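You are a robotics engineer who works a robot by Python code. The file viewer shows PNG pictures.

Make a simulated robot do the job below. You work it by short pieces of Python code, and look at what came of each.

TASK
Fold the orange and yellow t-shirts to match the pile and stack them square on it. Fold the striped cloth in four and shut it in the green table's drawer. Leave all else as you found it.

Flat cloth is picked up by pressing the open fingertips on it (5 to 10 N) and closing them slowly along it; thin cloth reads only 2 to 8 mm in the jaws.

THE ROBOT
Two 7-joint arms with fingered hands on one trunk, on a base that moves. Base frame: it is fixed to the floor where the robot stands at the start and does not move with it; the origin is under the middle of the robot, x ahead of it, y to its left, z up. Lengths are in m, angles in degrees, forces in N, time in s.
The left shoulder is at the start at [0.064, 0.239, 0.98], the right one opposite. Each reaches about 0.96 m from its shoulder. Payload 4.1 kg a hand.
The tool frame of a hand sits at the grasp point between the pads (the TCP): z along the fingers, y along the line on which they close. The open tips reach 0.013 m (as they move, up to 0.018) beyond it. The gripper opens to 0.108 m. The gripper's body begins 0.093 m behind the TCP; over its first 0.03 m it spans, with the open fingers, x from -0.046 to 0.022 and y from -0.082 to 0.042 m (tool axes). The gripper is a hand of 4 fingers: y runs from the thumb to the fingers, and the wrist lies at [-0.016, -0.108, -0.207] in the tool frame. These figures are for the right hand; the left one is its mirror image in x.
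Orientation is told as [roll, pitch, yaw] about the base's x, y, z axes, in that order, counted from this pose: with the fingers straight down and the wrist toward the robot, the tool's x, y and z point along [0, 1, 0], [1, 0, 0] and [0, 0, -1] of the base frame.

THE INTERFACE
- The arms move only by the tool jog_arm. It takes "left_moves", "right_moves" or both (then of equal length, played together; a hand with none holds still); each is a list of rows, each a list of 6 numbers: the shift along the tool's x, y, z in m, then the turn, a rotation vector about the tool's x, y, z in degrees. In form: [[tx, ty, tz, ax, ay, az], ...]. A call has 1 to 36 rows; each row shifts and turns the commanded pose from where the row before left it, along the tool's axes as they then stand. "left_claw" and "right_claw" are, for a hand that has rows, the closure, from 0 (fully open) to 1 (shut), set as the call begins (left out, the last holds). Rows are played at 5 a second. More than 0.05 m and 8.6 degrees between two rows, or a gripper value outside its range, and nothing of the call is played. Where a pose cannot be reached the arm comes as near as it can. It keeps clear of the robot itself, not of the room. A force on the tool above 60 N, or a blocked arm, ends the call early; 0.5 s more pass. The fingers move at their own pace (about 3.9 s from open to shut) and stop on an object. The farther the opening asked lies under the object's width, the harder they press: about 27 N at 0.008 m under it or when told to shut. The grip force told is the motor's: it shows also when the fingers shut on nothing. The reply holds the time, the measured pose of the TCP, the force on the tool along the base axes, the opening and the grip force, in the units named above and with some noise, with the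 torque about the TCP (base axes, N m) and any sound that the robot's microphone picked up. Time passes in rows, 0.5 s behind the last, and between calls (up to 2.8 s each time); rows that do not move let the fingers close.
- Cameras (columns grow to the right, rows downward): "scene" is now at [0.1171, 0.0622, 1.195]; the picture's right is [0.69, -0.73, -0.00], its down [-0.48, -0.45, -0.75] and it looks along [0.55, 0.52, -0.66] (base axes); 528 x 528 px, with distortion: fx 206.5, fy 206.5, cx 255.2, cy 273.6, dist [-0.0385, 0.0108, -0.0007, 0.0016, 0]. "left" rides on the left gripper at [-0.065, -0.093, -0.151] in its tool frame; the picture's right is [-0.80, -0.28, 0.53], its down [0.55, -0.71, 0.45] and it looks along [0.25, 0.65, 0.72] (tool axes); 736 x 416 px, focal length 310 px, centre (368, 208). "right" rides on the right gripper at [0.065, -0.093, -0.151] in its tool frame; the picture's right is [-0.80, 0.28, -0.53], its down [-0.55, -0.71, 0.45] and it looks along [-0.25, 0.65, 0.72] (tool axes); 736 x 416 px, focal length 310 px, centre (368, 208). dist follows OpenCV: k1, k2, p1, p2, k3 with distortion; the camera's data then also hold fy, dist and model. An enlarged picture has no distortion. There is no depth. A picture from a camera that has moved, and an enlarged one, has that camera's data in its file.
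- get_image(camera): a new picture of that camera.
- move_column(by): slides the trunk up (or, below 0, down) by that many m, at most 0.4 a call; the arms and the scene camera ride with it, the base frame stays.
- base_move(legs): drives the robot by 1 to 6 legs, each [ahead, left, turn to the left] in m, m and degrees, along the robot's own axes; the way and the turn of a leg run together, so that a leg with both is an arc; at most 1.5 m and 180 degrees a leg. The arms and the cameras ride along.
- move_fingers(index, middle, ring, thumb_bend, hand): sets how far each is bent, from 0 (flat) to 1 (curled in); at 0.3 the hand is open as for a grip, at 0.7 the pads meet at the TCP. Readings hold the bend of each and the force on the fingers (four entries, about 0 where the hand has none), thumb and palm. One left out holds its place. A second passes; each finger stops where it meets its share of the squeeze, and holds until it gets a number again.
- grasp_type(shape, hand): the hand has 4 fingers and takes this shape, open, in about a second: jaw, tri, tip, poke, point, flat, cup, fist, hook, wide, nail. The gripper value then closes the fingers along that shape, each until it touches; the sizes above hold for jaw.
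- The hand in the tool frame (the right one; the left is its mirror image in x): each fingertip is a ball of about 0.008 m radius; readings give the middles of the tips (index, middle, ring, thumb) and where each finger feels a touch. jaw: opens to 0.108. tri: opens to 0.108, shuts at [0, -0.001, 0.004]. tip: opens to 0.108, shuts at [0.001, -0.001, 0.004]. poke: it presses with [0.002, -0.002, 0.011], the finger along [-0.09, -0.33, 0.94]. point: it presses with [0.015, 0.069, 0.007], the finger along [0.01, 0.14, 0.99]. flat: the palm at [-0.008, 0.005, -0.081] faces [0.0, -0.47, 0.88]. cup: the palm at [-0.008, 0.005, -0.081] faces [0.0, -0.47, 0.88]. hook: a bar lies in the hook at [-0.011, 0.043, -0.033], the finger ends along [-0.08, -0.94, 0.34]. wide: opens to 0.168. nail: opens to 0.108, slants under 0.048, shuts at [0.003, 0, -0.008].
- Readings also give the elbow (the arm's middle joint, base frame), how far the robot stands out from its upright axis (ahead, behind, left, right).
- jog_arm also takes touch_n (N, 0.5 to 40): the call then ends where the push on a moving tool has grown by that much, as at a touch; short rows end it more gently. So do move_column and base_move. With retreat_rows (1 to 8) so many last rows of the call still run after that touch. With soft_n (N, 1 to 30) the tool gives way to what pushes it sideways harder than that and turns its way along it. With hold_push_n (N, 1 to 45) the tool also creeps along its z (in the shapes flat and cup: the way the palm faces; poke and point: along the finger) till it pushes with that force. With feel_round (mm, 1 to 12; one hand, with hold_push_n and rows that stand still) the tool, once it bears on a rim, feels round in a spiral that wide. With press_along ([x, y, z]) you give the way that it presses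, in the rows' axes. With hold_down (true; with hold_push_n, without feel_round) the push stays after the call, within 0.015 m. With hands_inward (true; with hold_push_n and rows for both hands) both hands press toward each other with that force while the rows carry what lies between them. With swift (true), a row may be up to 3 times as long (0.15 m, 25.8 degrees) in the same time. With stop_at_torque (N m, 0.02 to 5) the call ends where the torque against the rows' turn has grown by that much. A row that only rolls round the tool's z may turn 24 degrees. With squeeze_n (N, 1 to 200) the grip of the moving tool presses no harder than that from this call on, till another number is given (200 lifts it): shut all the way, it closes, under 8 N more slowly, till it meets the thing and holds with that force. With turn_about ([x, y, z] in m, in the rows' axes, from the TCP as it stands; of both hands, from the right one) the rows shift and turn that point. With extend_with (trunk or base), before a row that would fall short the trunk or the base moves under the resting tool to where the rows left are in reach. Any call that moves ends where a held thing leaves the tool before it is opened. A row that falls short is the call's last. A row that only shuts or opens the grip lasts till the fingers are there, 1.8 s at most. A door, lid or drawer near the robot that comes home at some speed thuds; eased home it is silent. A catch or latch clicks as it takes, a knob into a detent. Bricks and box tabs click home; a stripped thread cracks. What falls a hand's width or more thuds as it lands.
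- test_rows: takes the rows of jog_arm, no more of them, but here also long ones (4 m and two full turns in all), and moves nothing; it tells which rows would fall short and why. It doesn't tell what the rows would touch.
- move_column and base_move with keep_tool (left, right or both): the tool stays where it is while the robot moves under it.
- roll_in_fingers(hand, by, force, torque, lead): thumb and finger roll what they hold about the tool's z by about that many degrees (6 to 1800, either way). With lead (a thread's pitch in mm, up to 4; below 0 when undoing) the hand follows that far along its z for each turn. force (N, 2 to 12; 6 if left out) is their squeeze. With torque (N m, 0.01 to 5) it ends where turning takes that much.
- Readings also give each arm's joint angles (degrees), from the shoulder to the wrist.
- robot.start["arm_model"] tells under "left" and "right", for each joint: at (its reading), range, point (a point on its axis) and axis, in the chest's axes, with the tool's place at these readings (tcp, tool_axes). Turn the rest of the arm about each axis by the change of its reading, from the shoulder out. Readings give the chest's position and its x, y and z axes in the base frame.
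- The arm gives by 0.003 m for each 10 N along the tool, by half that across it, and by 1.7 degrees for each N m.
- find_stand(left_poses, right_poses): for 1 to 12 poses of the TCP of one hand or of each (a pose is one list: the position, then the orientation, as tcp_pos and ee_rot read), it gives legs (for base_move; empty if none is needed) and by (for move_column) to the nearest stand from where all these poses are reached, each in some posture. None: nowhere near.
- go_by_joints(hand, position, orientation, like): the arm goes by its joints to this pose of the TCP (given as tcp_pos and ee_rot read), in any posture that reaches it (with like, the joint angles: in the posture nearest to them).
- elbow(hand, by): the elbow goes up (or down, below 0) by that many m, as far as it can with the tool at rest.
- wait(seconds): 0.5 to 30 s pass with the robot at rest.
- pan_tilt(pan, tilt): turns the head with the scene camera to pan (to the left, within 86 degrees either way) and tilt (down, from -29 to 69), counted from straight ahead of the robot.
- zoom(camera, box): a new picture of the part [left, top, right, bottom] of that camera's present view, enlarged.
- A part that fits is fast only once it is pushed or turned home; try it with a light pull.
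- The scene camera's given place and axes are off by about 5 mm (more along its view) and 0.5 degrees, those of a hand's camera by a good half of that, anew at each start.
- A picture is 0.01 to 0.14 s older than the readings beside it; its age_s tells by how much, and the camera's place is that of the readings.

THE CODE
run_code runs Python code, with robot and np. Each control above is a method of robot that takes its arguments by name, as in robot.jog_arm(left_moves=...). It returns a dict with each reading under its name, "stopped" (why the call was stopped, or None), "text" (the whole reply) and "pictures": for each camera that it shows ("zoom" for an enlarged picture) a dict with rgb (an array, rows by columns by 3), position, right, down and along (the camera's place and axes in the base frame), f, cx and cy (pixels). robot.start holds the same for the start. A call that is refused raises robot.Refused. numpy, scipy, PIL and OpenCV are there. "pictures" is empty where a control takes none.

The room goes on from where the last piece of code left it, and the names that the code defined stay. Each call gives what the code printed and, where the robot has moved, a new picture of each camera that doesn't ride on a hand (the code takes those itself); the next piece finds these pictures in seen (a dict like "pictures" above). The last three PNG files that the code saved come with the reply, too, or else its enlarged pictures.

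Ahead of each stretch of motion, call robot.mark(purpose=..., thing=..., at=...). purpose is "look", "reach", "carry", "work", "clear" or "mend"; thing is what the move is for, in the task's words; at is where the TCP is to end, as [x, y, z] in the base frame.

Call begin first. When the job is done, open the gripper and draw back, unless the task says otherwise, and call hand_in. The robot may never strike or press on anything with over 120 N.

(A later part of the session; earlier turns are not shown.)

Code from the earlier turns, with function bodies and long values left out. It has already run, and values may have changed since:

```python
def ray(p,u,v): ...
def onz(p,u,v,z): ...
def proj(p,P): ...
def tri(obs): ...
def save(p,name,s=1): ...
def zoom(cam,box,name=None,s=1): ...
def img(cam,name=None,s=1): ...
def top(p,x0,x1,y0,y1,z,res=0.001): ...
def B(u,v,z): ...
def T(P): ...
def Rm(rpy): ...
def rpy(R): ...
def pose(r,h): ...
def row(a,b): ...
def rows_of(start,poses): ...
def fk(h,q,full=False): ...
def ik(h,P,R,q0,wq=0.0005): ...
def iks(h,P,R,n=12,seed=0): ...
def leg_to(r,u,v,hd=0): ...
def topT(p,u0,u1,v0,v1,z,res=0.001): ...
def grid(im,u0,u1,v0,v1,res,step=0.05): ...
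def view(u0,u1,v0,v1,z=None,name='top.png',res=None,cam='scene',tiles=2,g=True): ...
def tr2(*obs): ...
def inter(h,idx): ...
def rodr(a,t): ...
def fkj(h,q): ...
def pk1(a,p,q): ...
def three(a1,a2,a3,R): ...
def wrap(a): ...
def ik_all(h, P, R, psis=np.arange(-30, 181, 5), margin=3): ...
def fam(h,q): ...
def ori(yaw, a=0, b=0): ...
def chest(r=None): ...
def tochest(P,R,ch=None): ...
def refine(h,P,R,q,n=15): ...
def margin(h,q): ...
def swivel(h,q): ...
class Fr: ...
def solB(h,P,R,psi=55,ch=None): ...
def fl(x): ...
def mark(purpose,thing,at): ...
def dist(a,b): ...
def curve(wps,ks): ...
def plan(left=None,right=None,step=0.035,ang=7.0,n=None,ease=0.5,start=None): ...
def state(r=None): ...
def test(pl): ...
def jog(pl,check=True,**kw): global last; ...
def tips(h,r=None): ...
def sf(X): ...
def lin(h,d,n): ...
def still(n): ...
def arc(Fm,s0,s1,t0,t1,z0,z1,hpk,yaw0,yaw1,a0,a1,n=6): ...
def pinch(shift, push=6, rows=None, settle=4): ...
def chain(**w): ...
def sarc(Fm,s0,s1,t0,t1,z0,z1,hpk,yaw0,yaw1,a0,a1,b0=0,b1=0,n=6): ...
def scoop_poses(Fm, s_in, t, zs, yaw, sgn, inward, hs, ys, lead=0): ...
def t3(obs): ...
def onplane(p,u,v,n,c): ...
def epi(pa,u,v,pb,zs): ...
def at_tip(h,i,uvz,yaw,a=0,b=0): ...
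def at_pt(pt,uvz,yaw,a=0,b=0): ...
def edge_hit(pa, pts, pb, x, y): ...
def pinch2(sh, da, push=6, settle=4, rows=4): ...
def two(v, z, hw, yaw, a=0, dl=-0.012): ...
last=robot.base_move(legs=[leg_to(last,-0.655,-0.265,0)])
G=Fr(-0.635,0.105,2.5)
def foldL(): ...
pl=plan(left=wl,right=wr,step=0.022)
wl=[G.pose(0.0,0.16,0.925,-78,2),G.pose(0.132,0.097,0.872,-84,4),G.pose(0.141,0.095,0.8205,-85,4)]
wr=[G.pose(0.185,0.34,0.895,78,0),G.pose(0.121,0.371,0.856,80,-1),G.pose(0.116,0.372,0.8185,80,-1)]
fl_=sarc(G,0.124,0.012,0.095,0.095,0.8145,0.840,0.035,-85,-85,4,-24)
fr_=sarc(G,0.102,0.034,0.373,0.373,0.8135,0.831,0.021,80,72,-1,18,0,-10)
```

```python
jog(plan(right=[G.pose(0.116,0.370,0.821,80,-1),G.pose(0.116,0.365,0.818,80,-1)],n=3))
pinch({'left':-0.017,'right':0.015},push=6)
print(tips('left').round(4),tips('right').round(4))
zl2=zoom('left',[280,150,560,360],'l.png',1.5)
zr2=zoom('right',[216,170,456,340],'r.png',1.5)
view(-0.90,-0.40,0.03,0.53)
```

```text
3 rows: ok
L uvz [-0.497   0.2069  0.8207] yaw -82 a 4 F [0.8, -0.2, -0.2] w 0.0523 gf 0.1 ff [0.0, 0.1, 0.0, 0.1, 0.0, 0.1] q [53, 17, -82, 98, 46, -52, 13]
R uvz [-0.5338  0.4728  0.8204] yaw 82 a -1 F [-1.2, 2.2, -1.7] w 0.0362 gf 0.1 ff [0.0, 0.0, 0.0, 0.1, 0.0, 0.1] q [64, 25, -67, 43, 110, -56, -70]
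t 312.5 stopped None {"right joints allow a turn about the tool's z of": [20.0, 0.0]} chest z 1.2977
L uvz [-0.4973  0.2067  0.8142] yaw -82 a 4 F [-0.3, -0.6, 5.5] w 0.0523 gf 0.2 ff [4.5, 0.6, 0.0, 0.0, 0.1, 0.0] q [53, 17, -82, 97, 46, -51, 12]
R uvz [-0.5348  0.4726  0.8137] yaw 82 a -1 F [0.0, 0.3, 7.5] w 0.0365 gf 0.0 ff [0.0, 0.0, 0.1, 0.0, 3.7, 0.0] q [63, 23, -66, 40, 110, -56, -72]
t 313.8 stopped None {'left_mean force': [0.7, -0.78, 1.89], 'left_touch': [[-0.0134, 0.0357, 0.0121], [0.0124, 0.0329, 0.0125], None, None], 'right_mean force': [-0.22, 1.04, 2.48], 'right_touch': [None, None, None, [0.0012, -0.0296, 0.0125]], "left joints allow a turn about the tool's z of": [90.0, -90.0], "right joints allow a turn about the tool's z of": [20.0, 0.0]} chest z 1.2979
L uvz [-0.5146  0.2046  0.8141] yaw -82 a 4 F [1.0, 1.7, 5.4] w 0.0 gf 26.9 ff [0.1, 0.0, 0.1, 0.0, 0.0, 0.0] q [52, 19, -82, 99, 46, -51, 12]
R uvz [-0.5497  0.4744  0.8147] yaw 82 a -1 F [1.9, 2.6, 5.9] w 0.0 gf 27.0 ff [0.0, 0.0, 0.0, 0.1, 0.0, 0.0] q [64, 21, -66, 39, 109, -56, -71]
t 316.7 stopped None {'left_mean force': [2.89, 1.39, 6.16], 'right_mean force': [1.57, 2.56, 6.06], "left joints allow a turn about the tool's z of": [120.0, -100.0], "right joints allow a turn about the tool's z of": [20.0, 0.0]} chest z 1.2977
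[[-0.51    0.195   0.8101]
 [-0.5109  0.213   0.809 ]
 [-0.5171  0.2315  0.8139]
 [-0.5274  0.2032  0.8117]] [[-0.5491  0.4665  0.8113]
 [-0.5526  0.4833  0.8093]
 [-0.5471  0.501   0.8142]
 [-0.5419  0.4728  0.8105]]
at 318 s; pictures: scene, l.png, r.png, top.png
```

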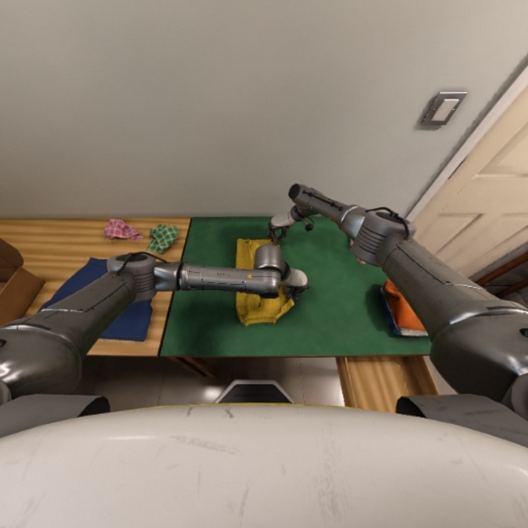

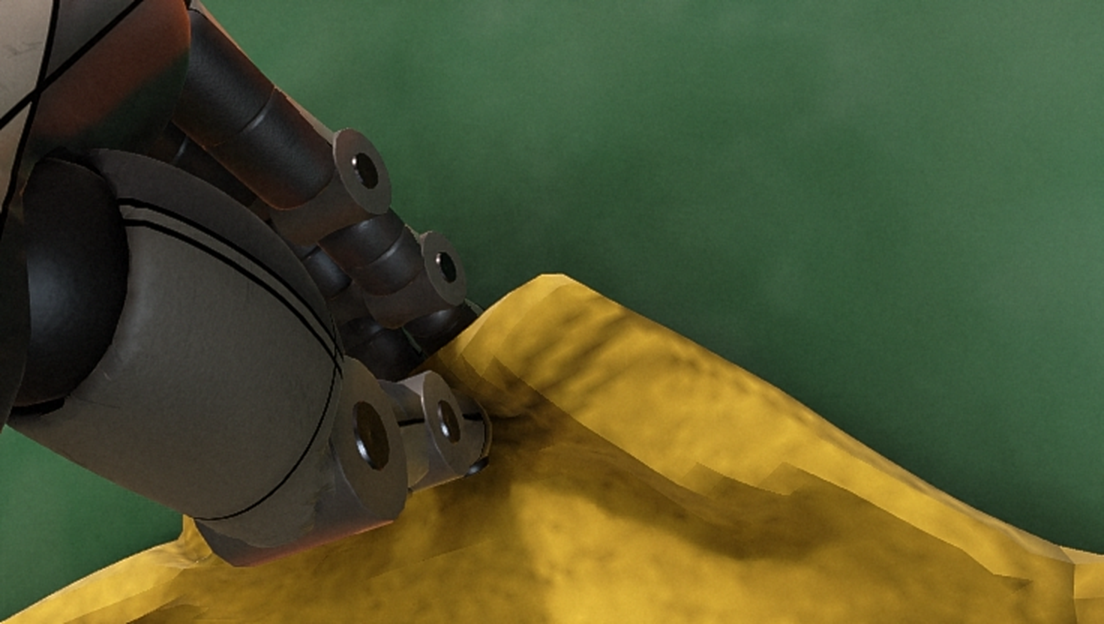

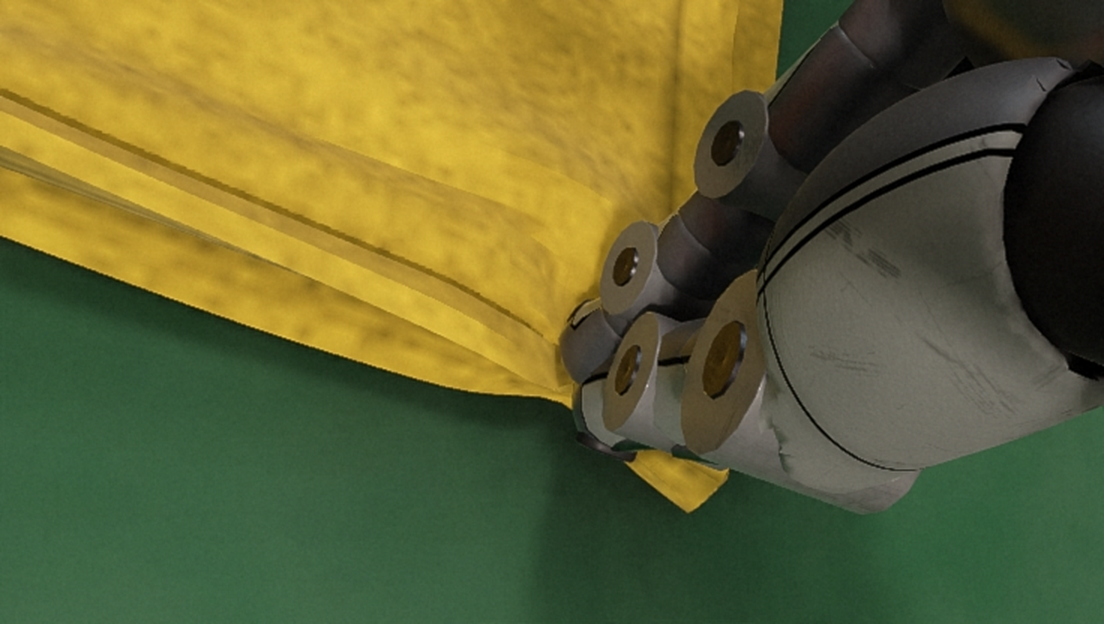

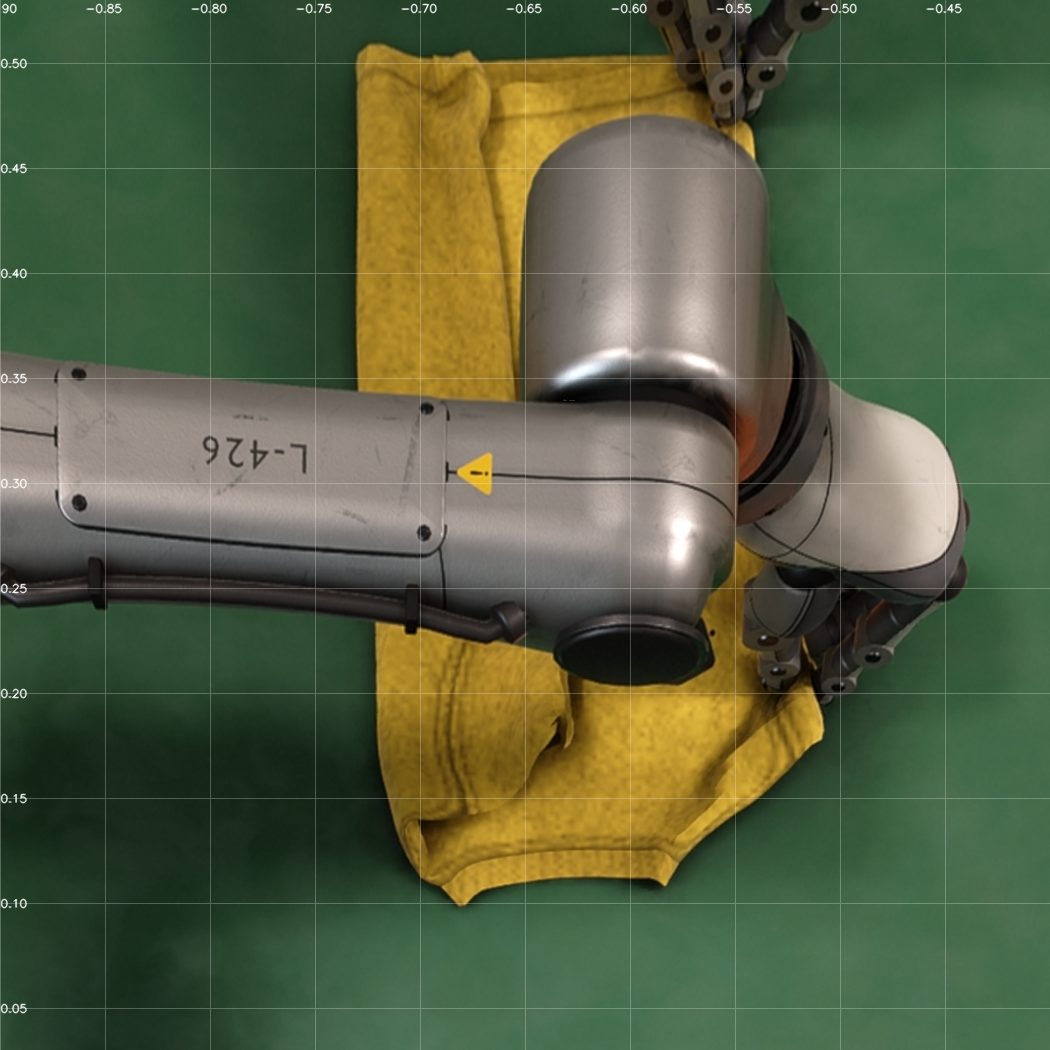

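```python
fl_=sarc(G,0.1246,0.011,0.094,0.094,0.8145,0.840,0.035,-85,-85,4,-24)
fr_=sarc(G,0.1013,0.038,0.365,0.365,0.8145,0.831,0.020,80,74,-1,18,0,-8)
mark('work','yellow t-shirt',fr_[-1])
pl=plan(left=fl_,right=fr_,step=0.012,ang=3.5)
if test(pl):
    n=len(pl['left_moves'])//2
    jog({k:v[:n] for k,v in pl.items()},check=False)
    if min(last['left_gripper_force'],last['right_gripper_force'])>15:
        jog({k:v[n:] for k,v in pl.items()},check=False)
zl2=img('left','l.png',1.5);zr2=img('right','r.png',1.5)
view(-0.90,-0.40,0.03,0.53)
```

```text
14 rows: ok
L uvz [-0.5658  0.2027  0.8588] yaw -82 a -9 F [1.5, 0.0, -2.0] w 0.0 gf 27.0 ff [0.1, 0.1, 0.0, 0.0, 0.0, 0.1] q [47, 32, -77, 112, 46, -41, 8]
R uvz [-0.5781  0.4722  0.8404] yaw 80 a 8 F [-0.2, 1.2, -0.6] w 0.0 gf 27.2 ff [0.0, 0.1, 0.0, 0.0, 0.1, 0.0] q [68, 26, -78, 57, 97, -48, -46]
t 319.6 stopped None {"left joints allow a turn about the tool's z of": [230.0, -100.0], "right joints allow a turn about the tool's z of": [10.0, -10.0]} chest z 1.2976
L uvz [-0.6279  0.1994  0.8374] yaw -82 a -24 F [2.3, 1.1, 0.6] w 0.0 gf 26.5 ff [0.0, 0.0, 0.0, 0.1, 0.0, 0.1] q [41, 44, -80, 112, 55, -15, -8]
R uvz [-0.6129  0.4707  0.8277] yaw 76 a 18 F [0.0, 0.1, -1.1] w 0.0 gf 27.1 ff [0.0, 0.0, 0.0, 0.0, 0.0, 0.0] q [72, 18, -88, 55, 88, -47, -30]
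t 322.4 stopped None {"left joints allow a turn about the tool's z of": [10.0, -100.0], "right joints allow a turn about the tool's z of": [120.0, -10.0]} chest z 1.2975
at 322 s; pictures: scene, l.png, r.png, top.png
```

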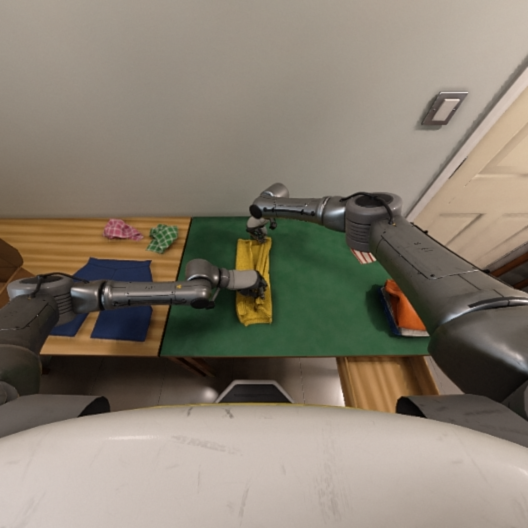

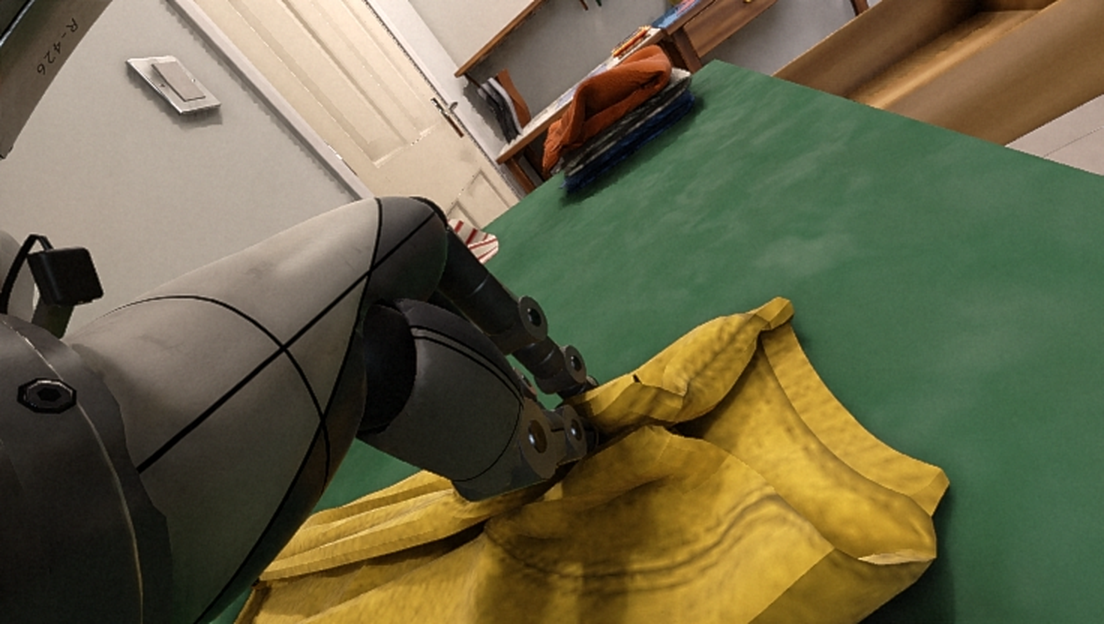

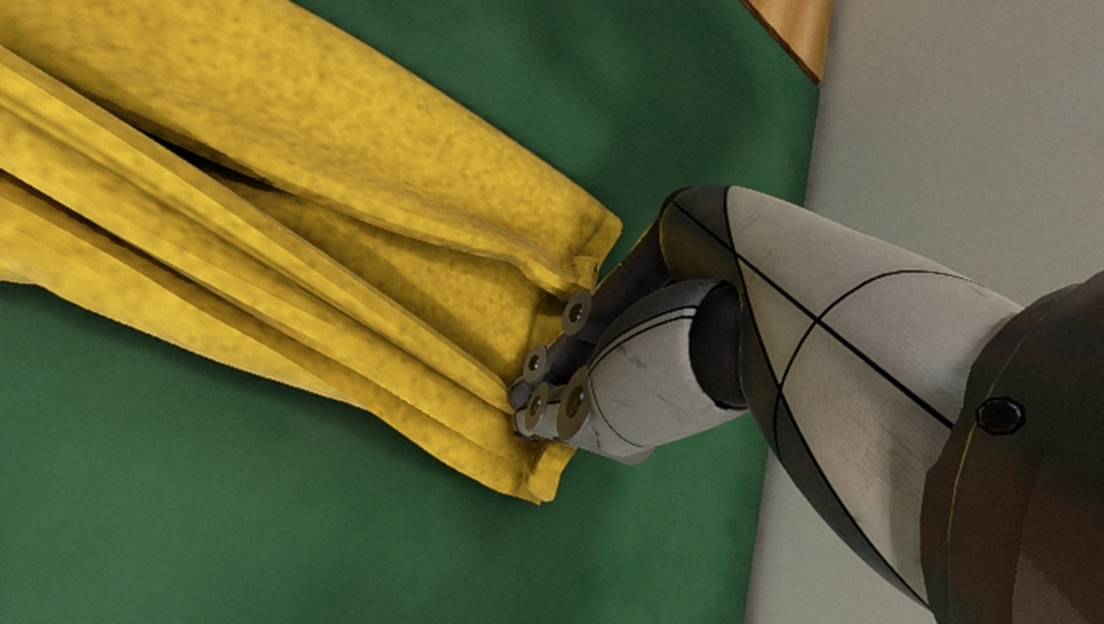

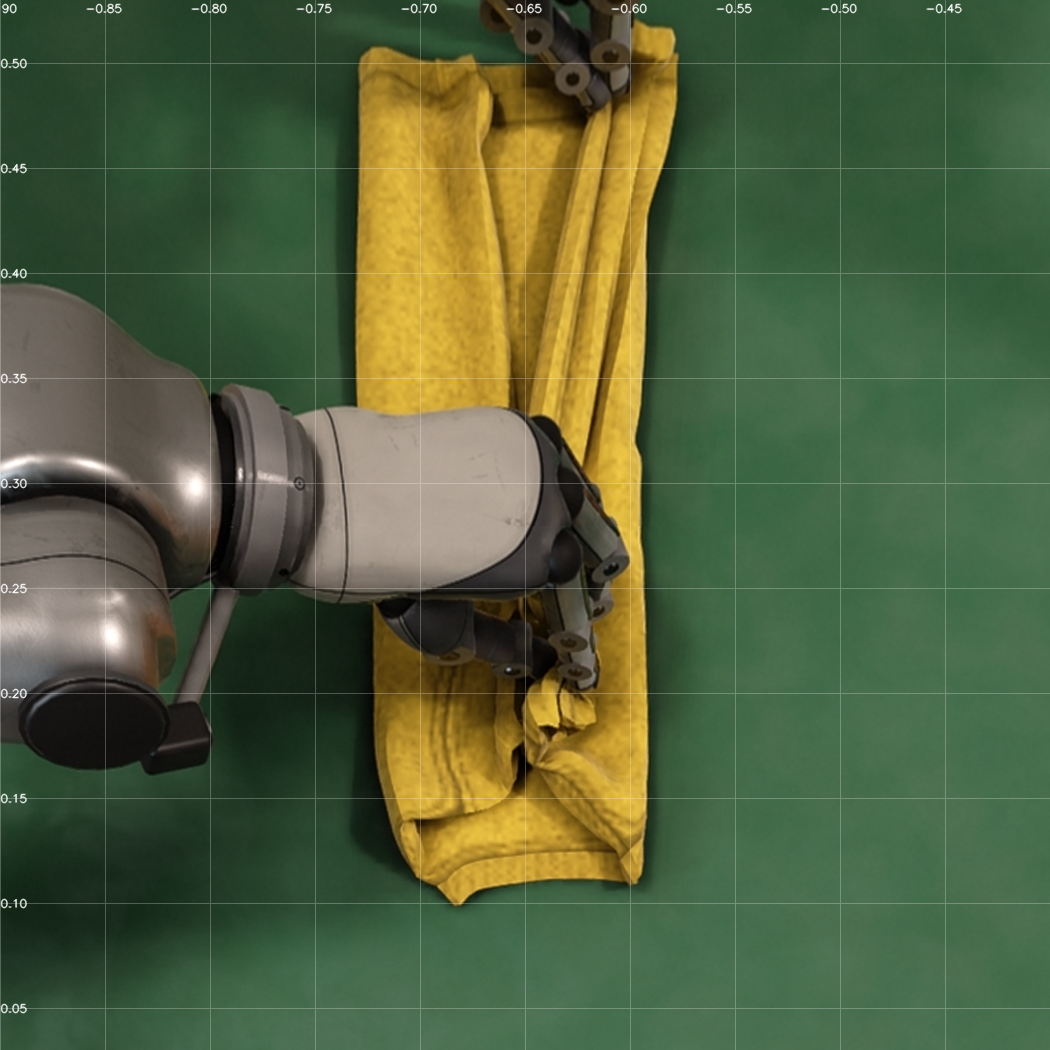

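```python
fl_=[G.pose(0.045,0.094,0.858,-85,-16),G.pose(0.085,0.094,0.860,-85,-6),G.pose(0.116,0.094,0.845,-85,2)]
fr_=[G.pose(0.052,0.365,0.840,75,13,-6),G.pose(0.070,0.365,0.846,76,8,-4),G.pose(0.088,0.365,0.843,77,4,-3)]
mark('mend','yellow t-shirt',fl_[-1])
jog(plan(left=fl_,right=fr_,step=0.014,ang=4))
zl2=img('left','l.png',1.5);zr2=img('right','r.png',1.5)
view(-0.90,-0.40,0.03,0.53)
```

```text
10 rows: ok
L uvz [-0.5234  0.2037  0.8443] yaw -82 a 2 F [0.5, -0.1, -0.2] w 0.0 gf 27.0 ff [0.0, 0.0, 0.0, 0.0, 0.0, 0.0] q [52, 22, -80, 105, 47, -52, 12]
R uvz [-0.5619  0.474   0.8431] yaw 80 a 4 F [-0.3, 0.0, -2.1] w 0.0 gf 26.9 ff [0.0, 0.0, 0.1, 0.0, 0.0, 0.1] q [66, 28, -74, 57, 101, -48, -51]
t 325.6 stopped None {"left joints allow a turn about the tool's z of": [190.0, -100.0], "right joints allow a turn about the tool's z of": [10.0, -10.0]} chest z 1.2975
at 326 s; pictures: scene, l.png, r.png, top.png
```

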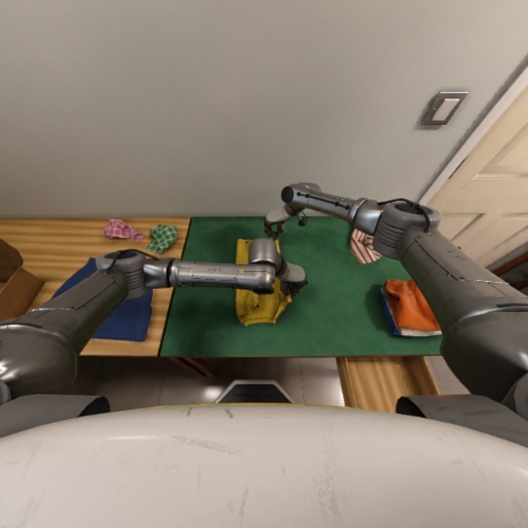

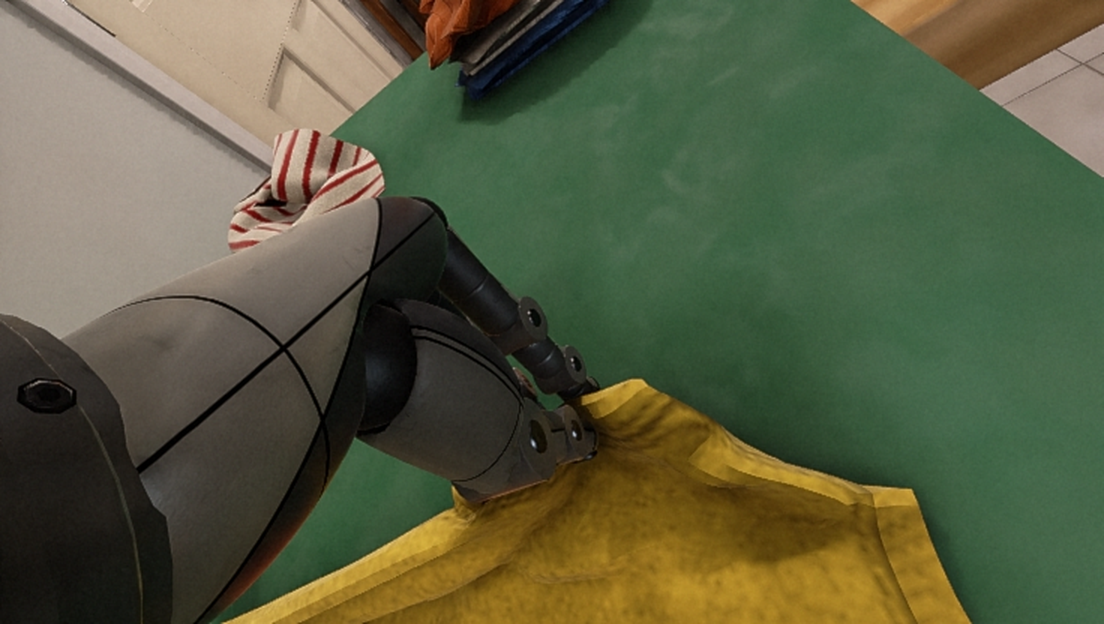

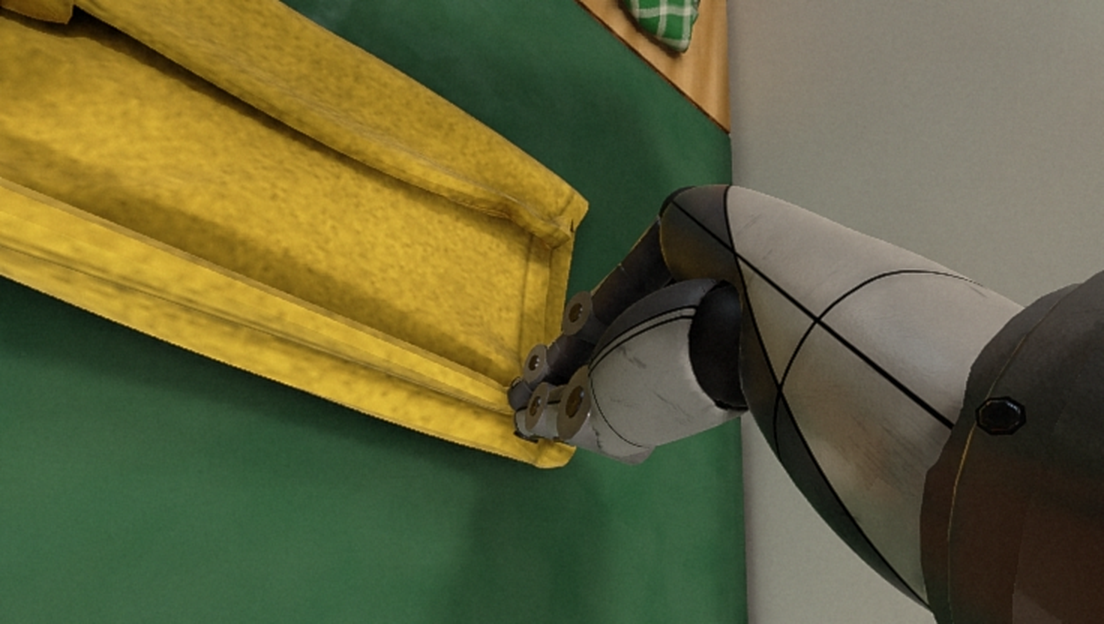

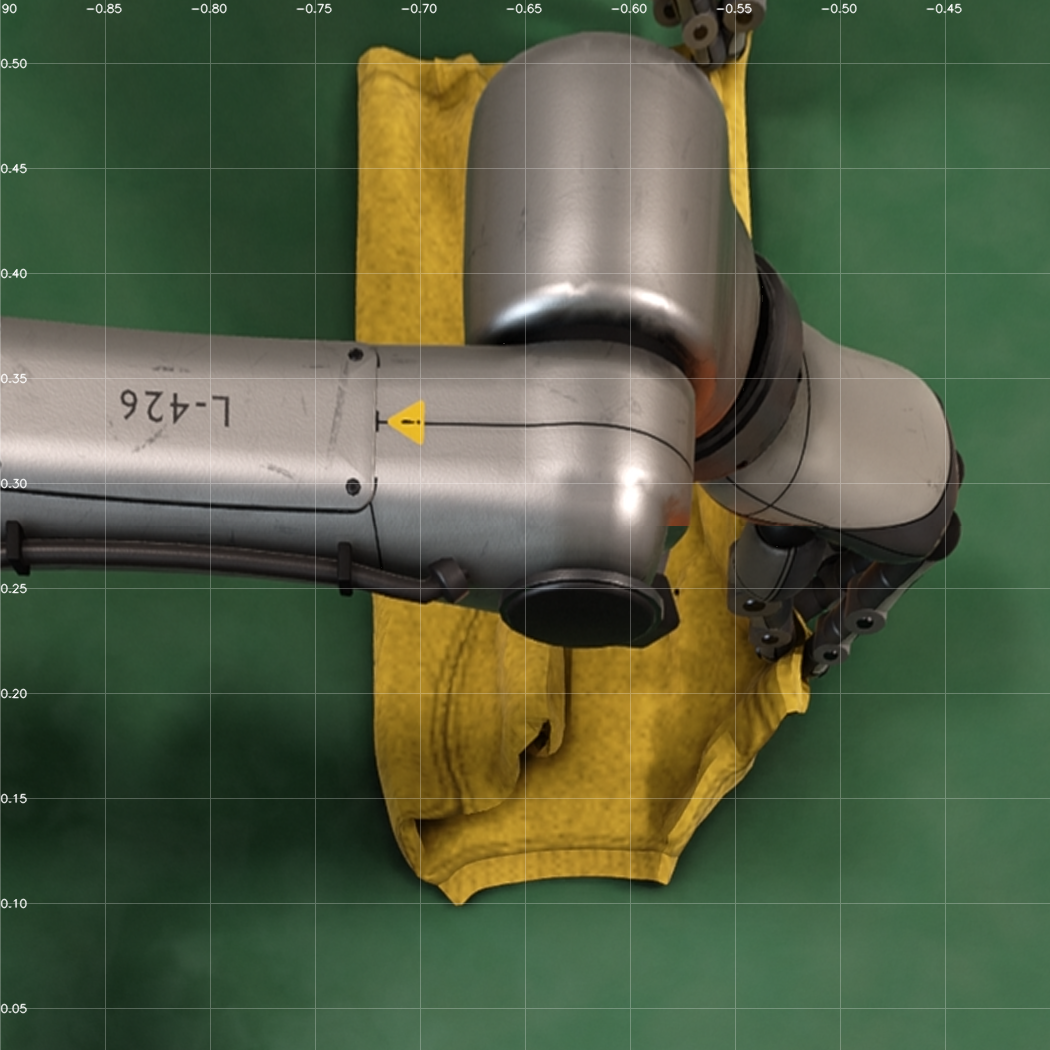

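```python
fl_=[G.pose(0.095,0.096,0.846,-85,-6),G.pose(0.072,0.096,0.843,-85,-15),G.pose(0.050,0.096,0.834,-85,-24)]
fr_=[G.pose(0.072,0.364,0.842,76,9,-5),G.pose(0.056,0.364,0.837,75,14,-7),G.pose(0.040,0.364,0.829,74,18,-8)]
mark('work','yellow t-shirt',fl_[-1])
jog(plan(left=fl_,right=fr_,step=0.012,ang=4))
zl2=img('left','l.png',1.5);zr2=img('right','r.png',1.5)
view(-0.90,-0.40,0.03,0.53)
```

```text
8 rows: ok
L uvz [-0.5901  0.2035  0.834 ] yaw -83 a -24 F [2.2, 1.1, -0.7] w 0.0 gf 26.9 ff [0.0, 0.1, 0.1, 0.0, 0.0, 0.1] q [40, 38, -78, 110, 51, -18, -6]
R uvz [-0.612   0.4703  0.8291] yaw 77 a 18 F [-0.9, 1.1, -0.5] w 0.0 gf 26.9 ff [0.1, 0.0, 0.0, 0.0, 0.0, 0.0] q [72, 19, -87, 55, 88, -48, -31]
t 328.5 stopped None {"left joints allow a turn about the tool's z of": [10.0, -80.0], "right joints allow a turn about the tool's z of": [120.0, -10.0]} chest z 1.2976
at 328 s; pictures: scene, l.png, r.png, top.png
```

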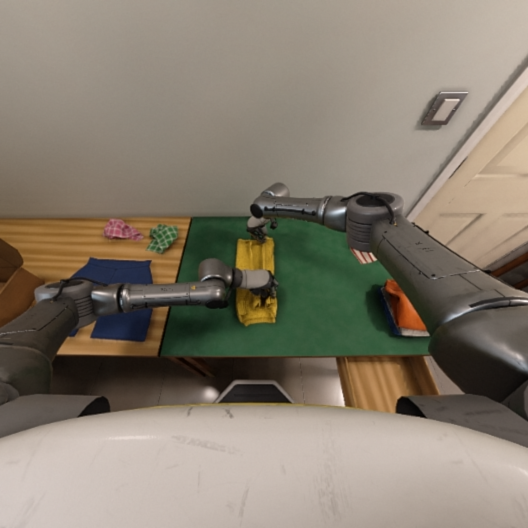

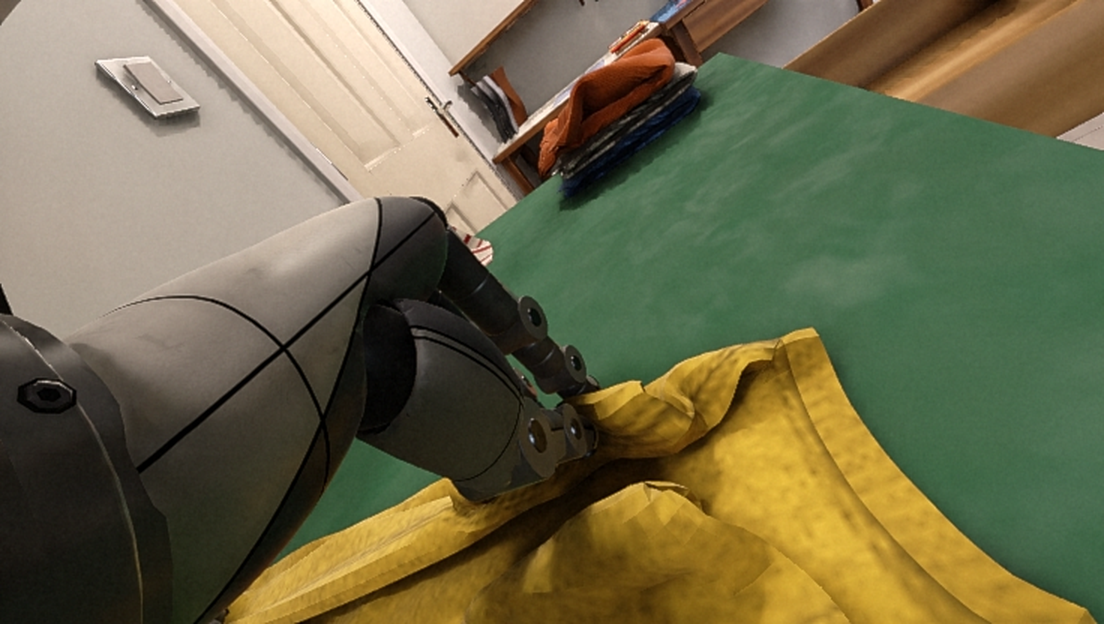

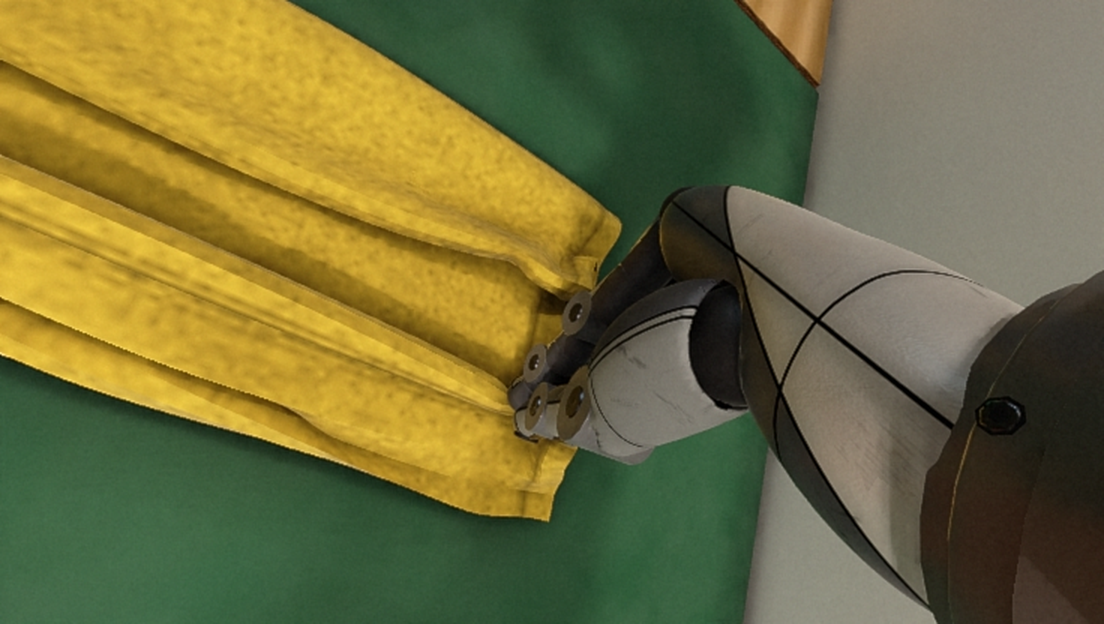

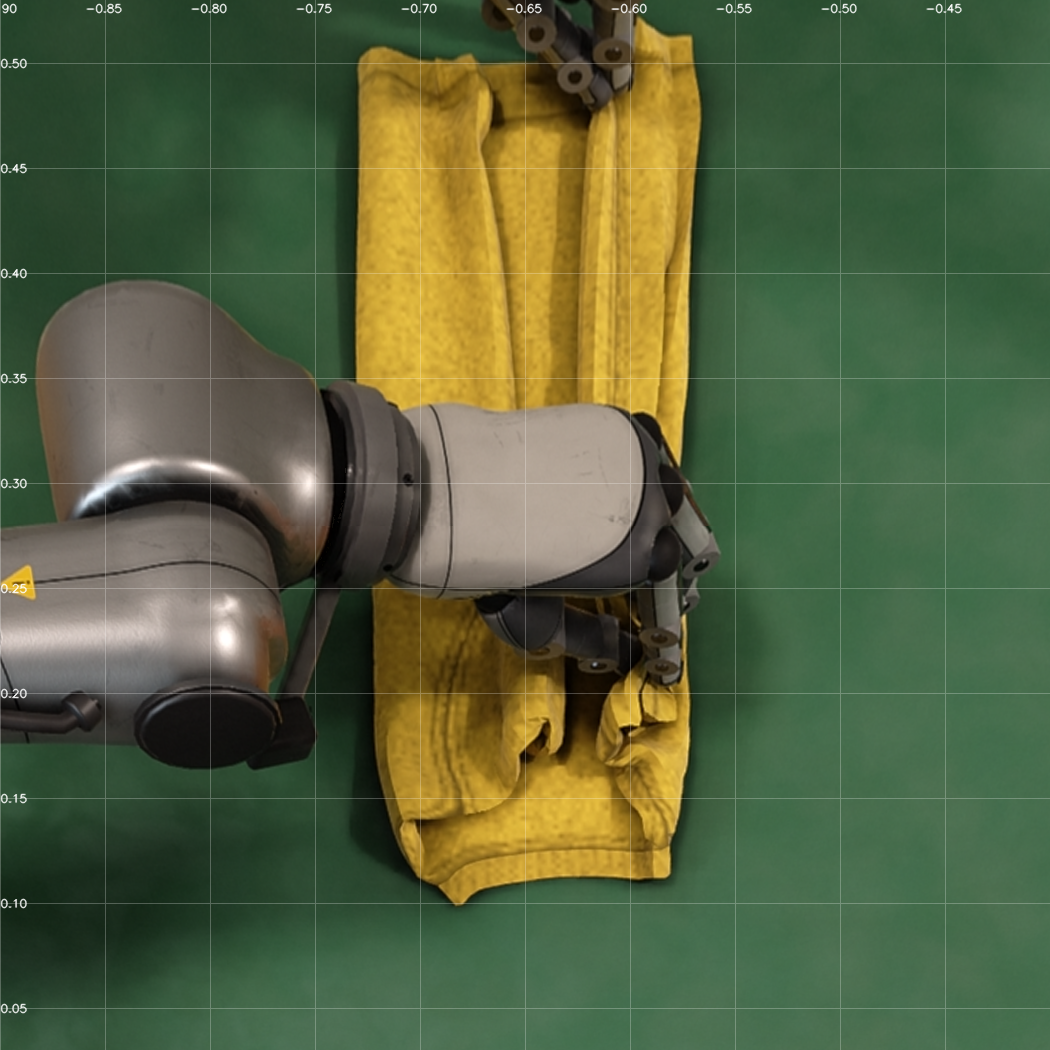

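```python
wl=[G.pose(0.036,0.096,0.838,-85,-19),G.pose(0.010,0.094,0.848,-82,-12),G.pose(-0.035,0.075,0.885,-65,-5),G.pose(-0.135,0.03,0.905,-40,0)]
wr=[G.pose(0.026,0.364,0.831,74,14,-7),G.pose(0.008,0.362,0.840,72,9,-5),G.pose(0.025,0.33,0.89,65,3),G.pose(0.17,0.14,0.92,42,0)]
pl=plan(left=wl,right=wr,step=0.026)
mark('clear','yellow t-shirt',wl[-1])
jog({k:still(3)+v for k,v in pl.items()},left_claw=0.74,right_claw=0.74)
zl2=img('left','l.png',1.5);zr2=img('right','r.png',1.5)
view(-0.90,-0.40,0.03,0.53)
```

```text
19 rows: ok
L uvz [-0.7703  0.1284  0.9048] yaw -38 a -0 F [1.5, 0.0, 0.0] w 0.0281 gf 0.0 ff [0.0, 0.0, 0.0, 0.0, 0.1, 0.0] q [18, 50, -61, 143, 12, -74, 45]
R uvz [-0.4716  0.2515  0.9202] yaw 44 a -0 F [-0.2, 1.3, 0.5] w 0.0293 gf 0.0 ff [0.0, 0.1, 0.1, 0.0, 0.0, 0.1] q [46, 66, -77, 128, 34, -43, 44]
t 334.1 stopped None {"left joints allow a turn about the tool's z of": [300.0, -80.0], "right joints allow a turn about the tool's z of": [120.0, -30.0]} chest z 1.2978
at 334 s; pictures: scene, l.png, r.png, top.png
```

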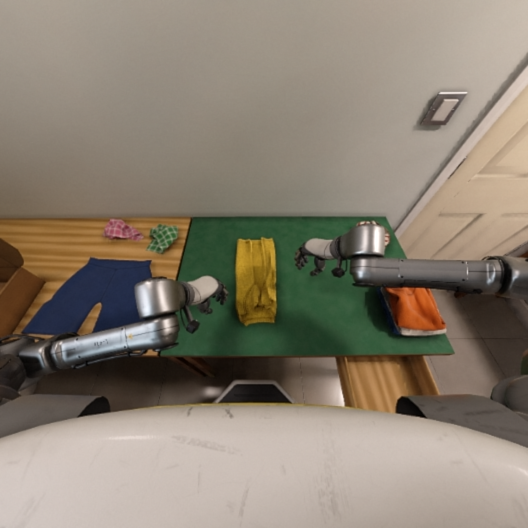

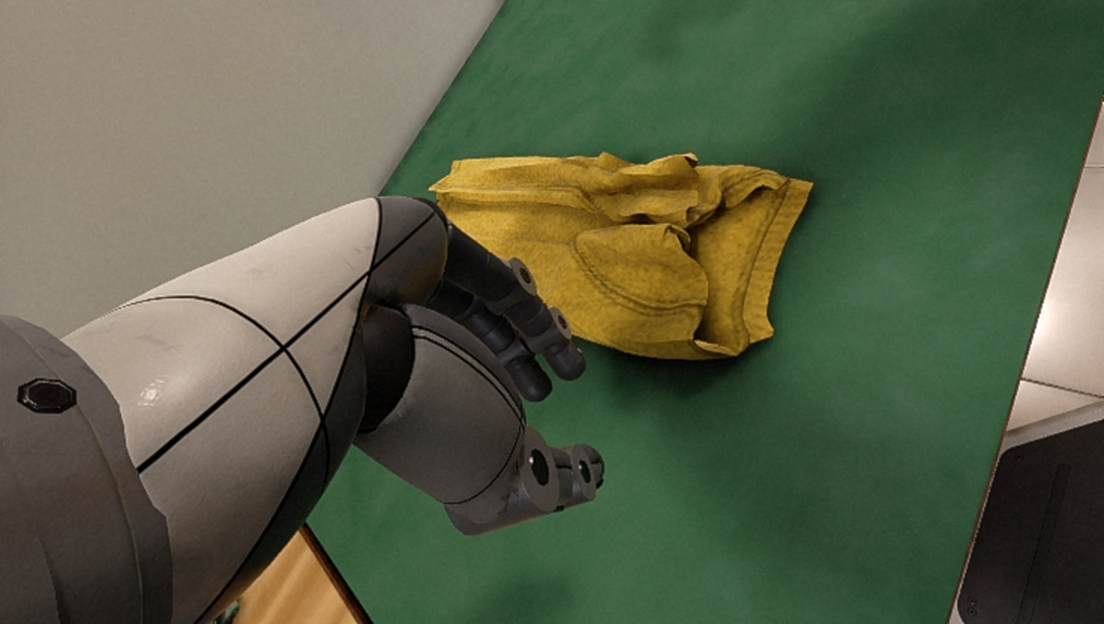

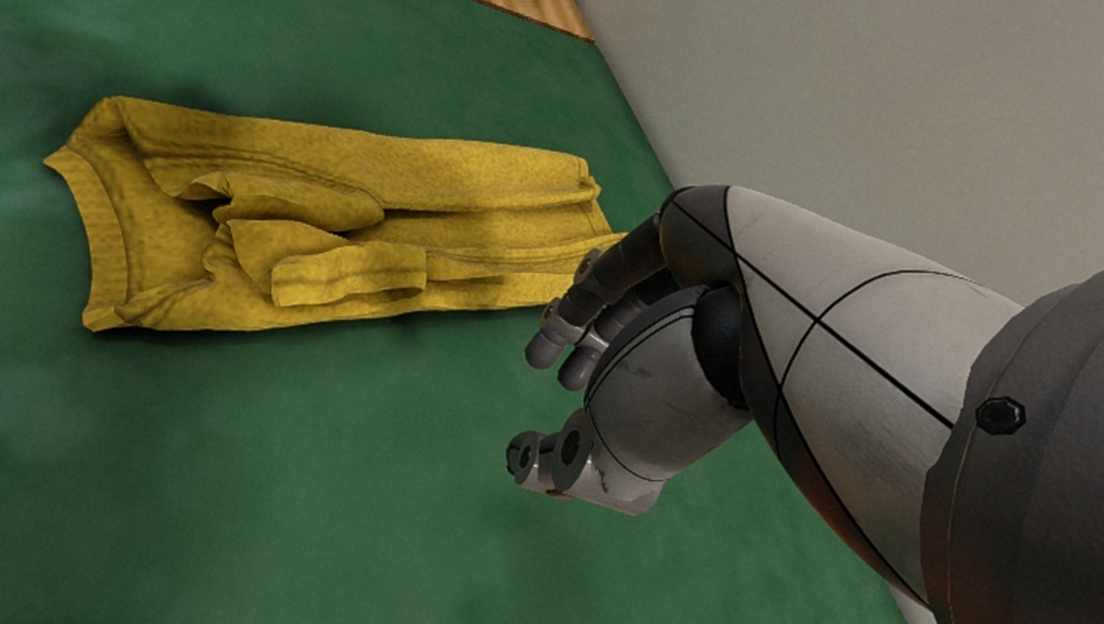

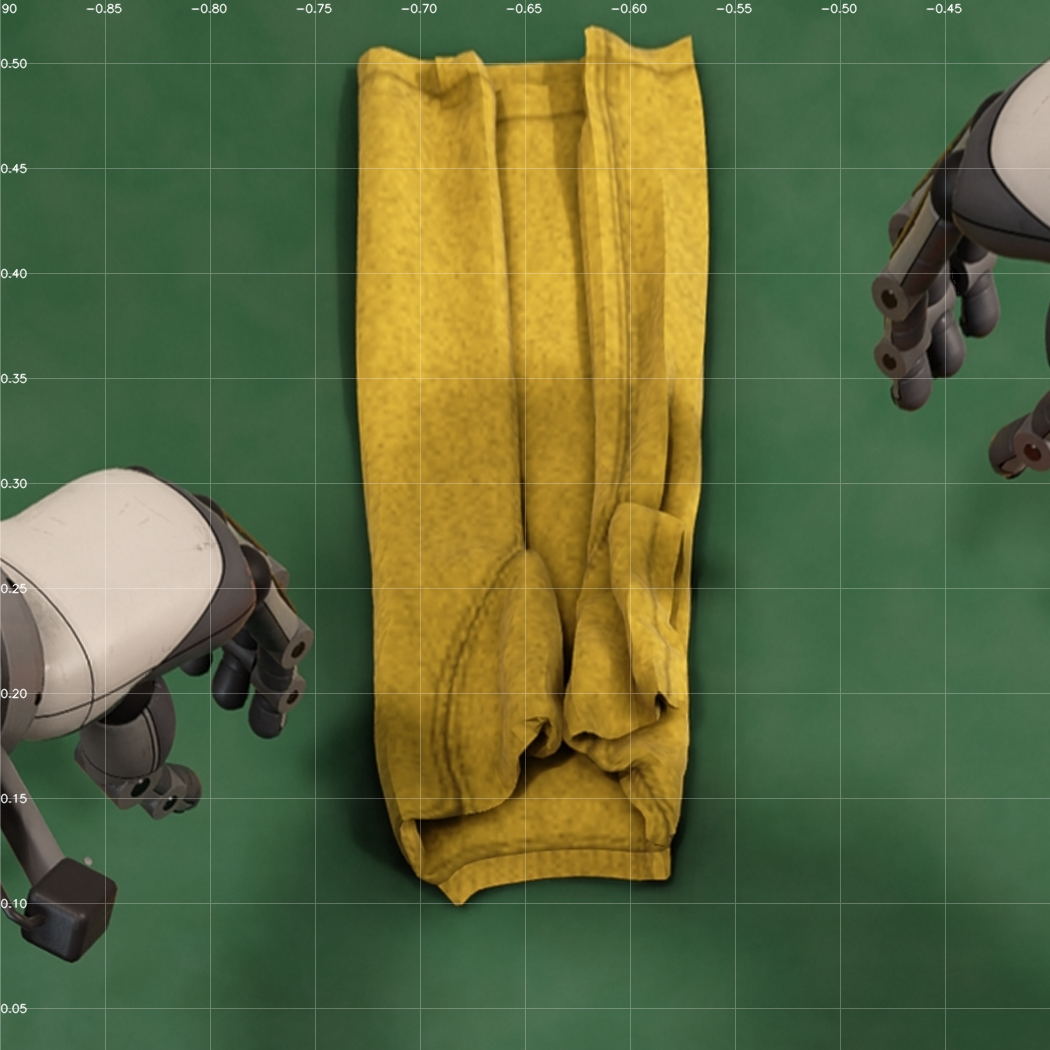

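```python
p=img('scene'); c=proj(p,[B(-0.61,0.21,0.82)])[0]
zs2=zoom('scene',[c[0]-24,c[1]-24,c[0]+24,c[1]+24],'s.png',2)
zl2=zoom('left',[370,80,530,180],'l.png',1.5)
zr2=zoom('right',[110,110,330,235],'r.png',1.5)
```

```text
at 334 s; pictures: s.png, l.png, r.png
```

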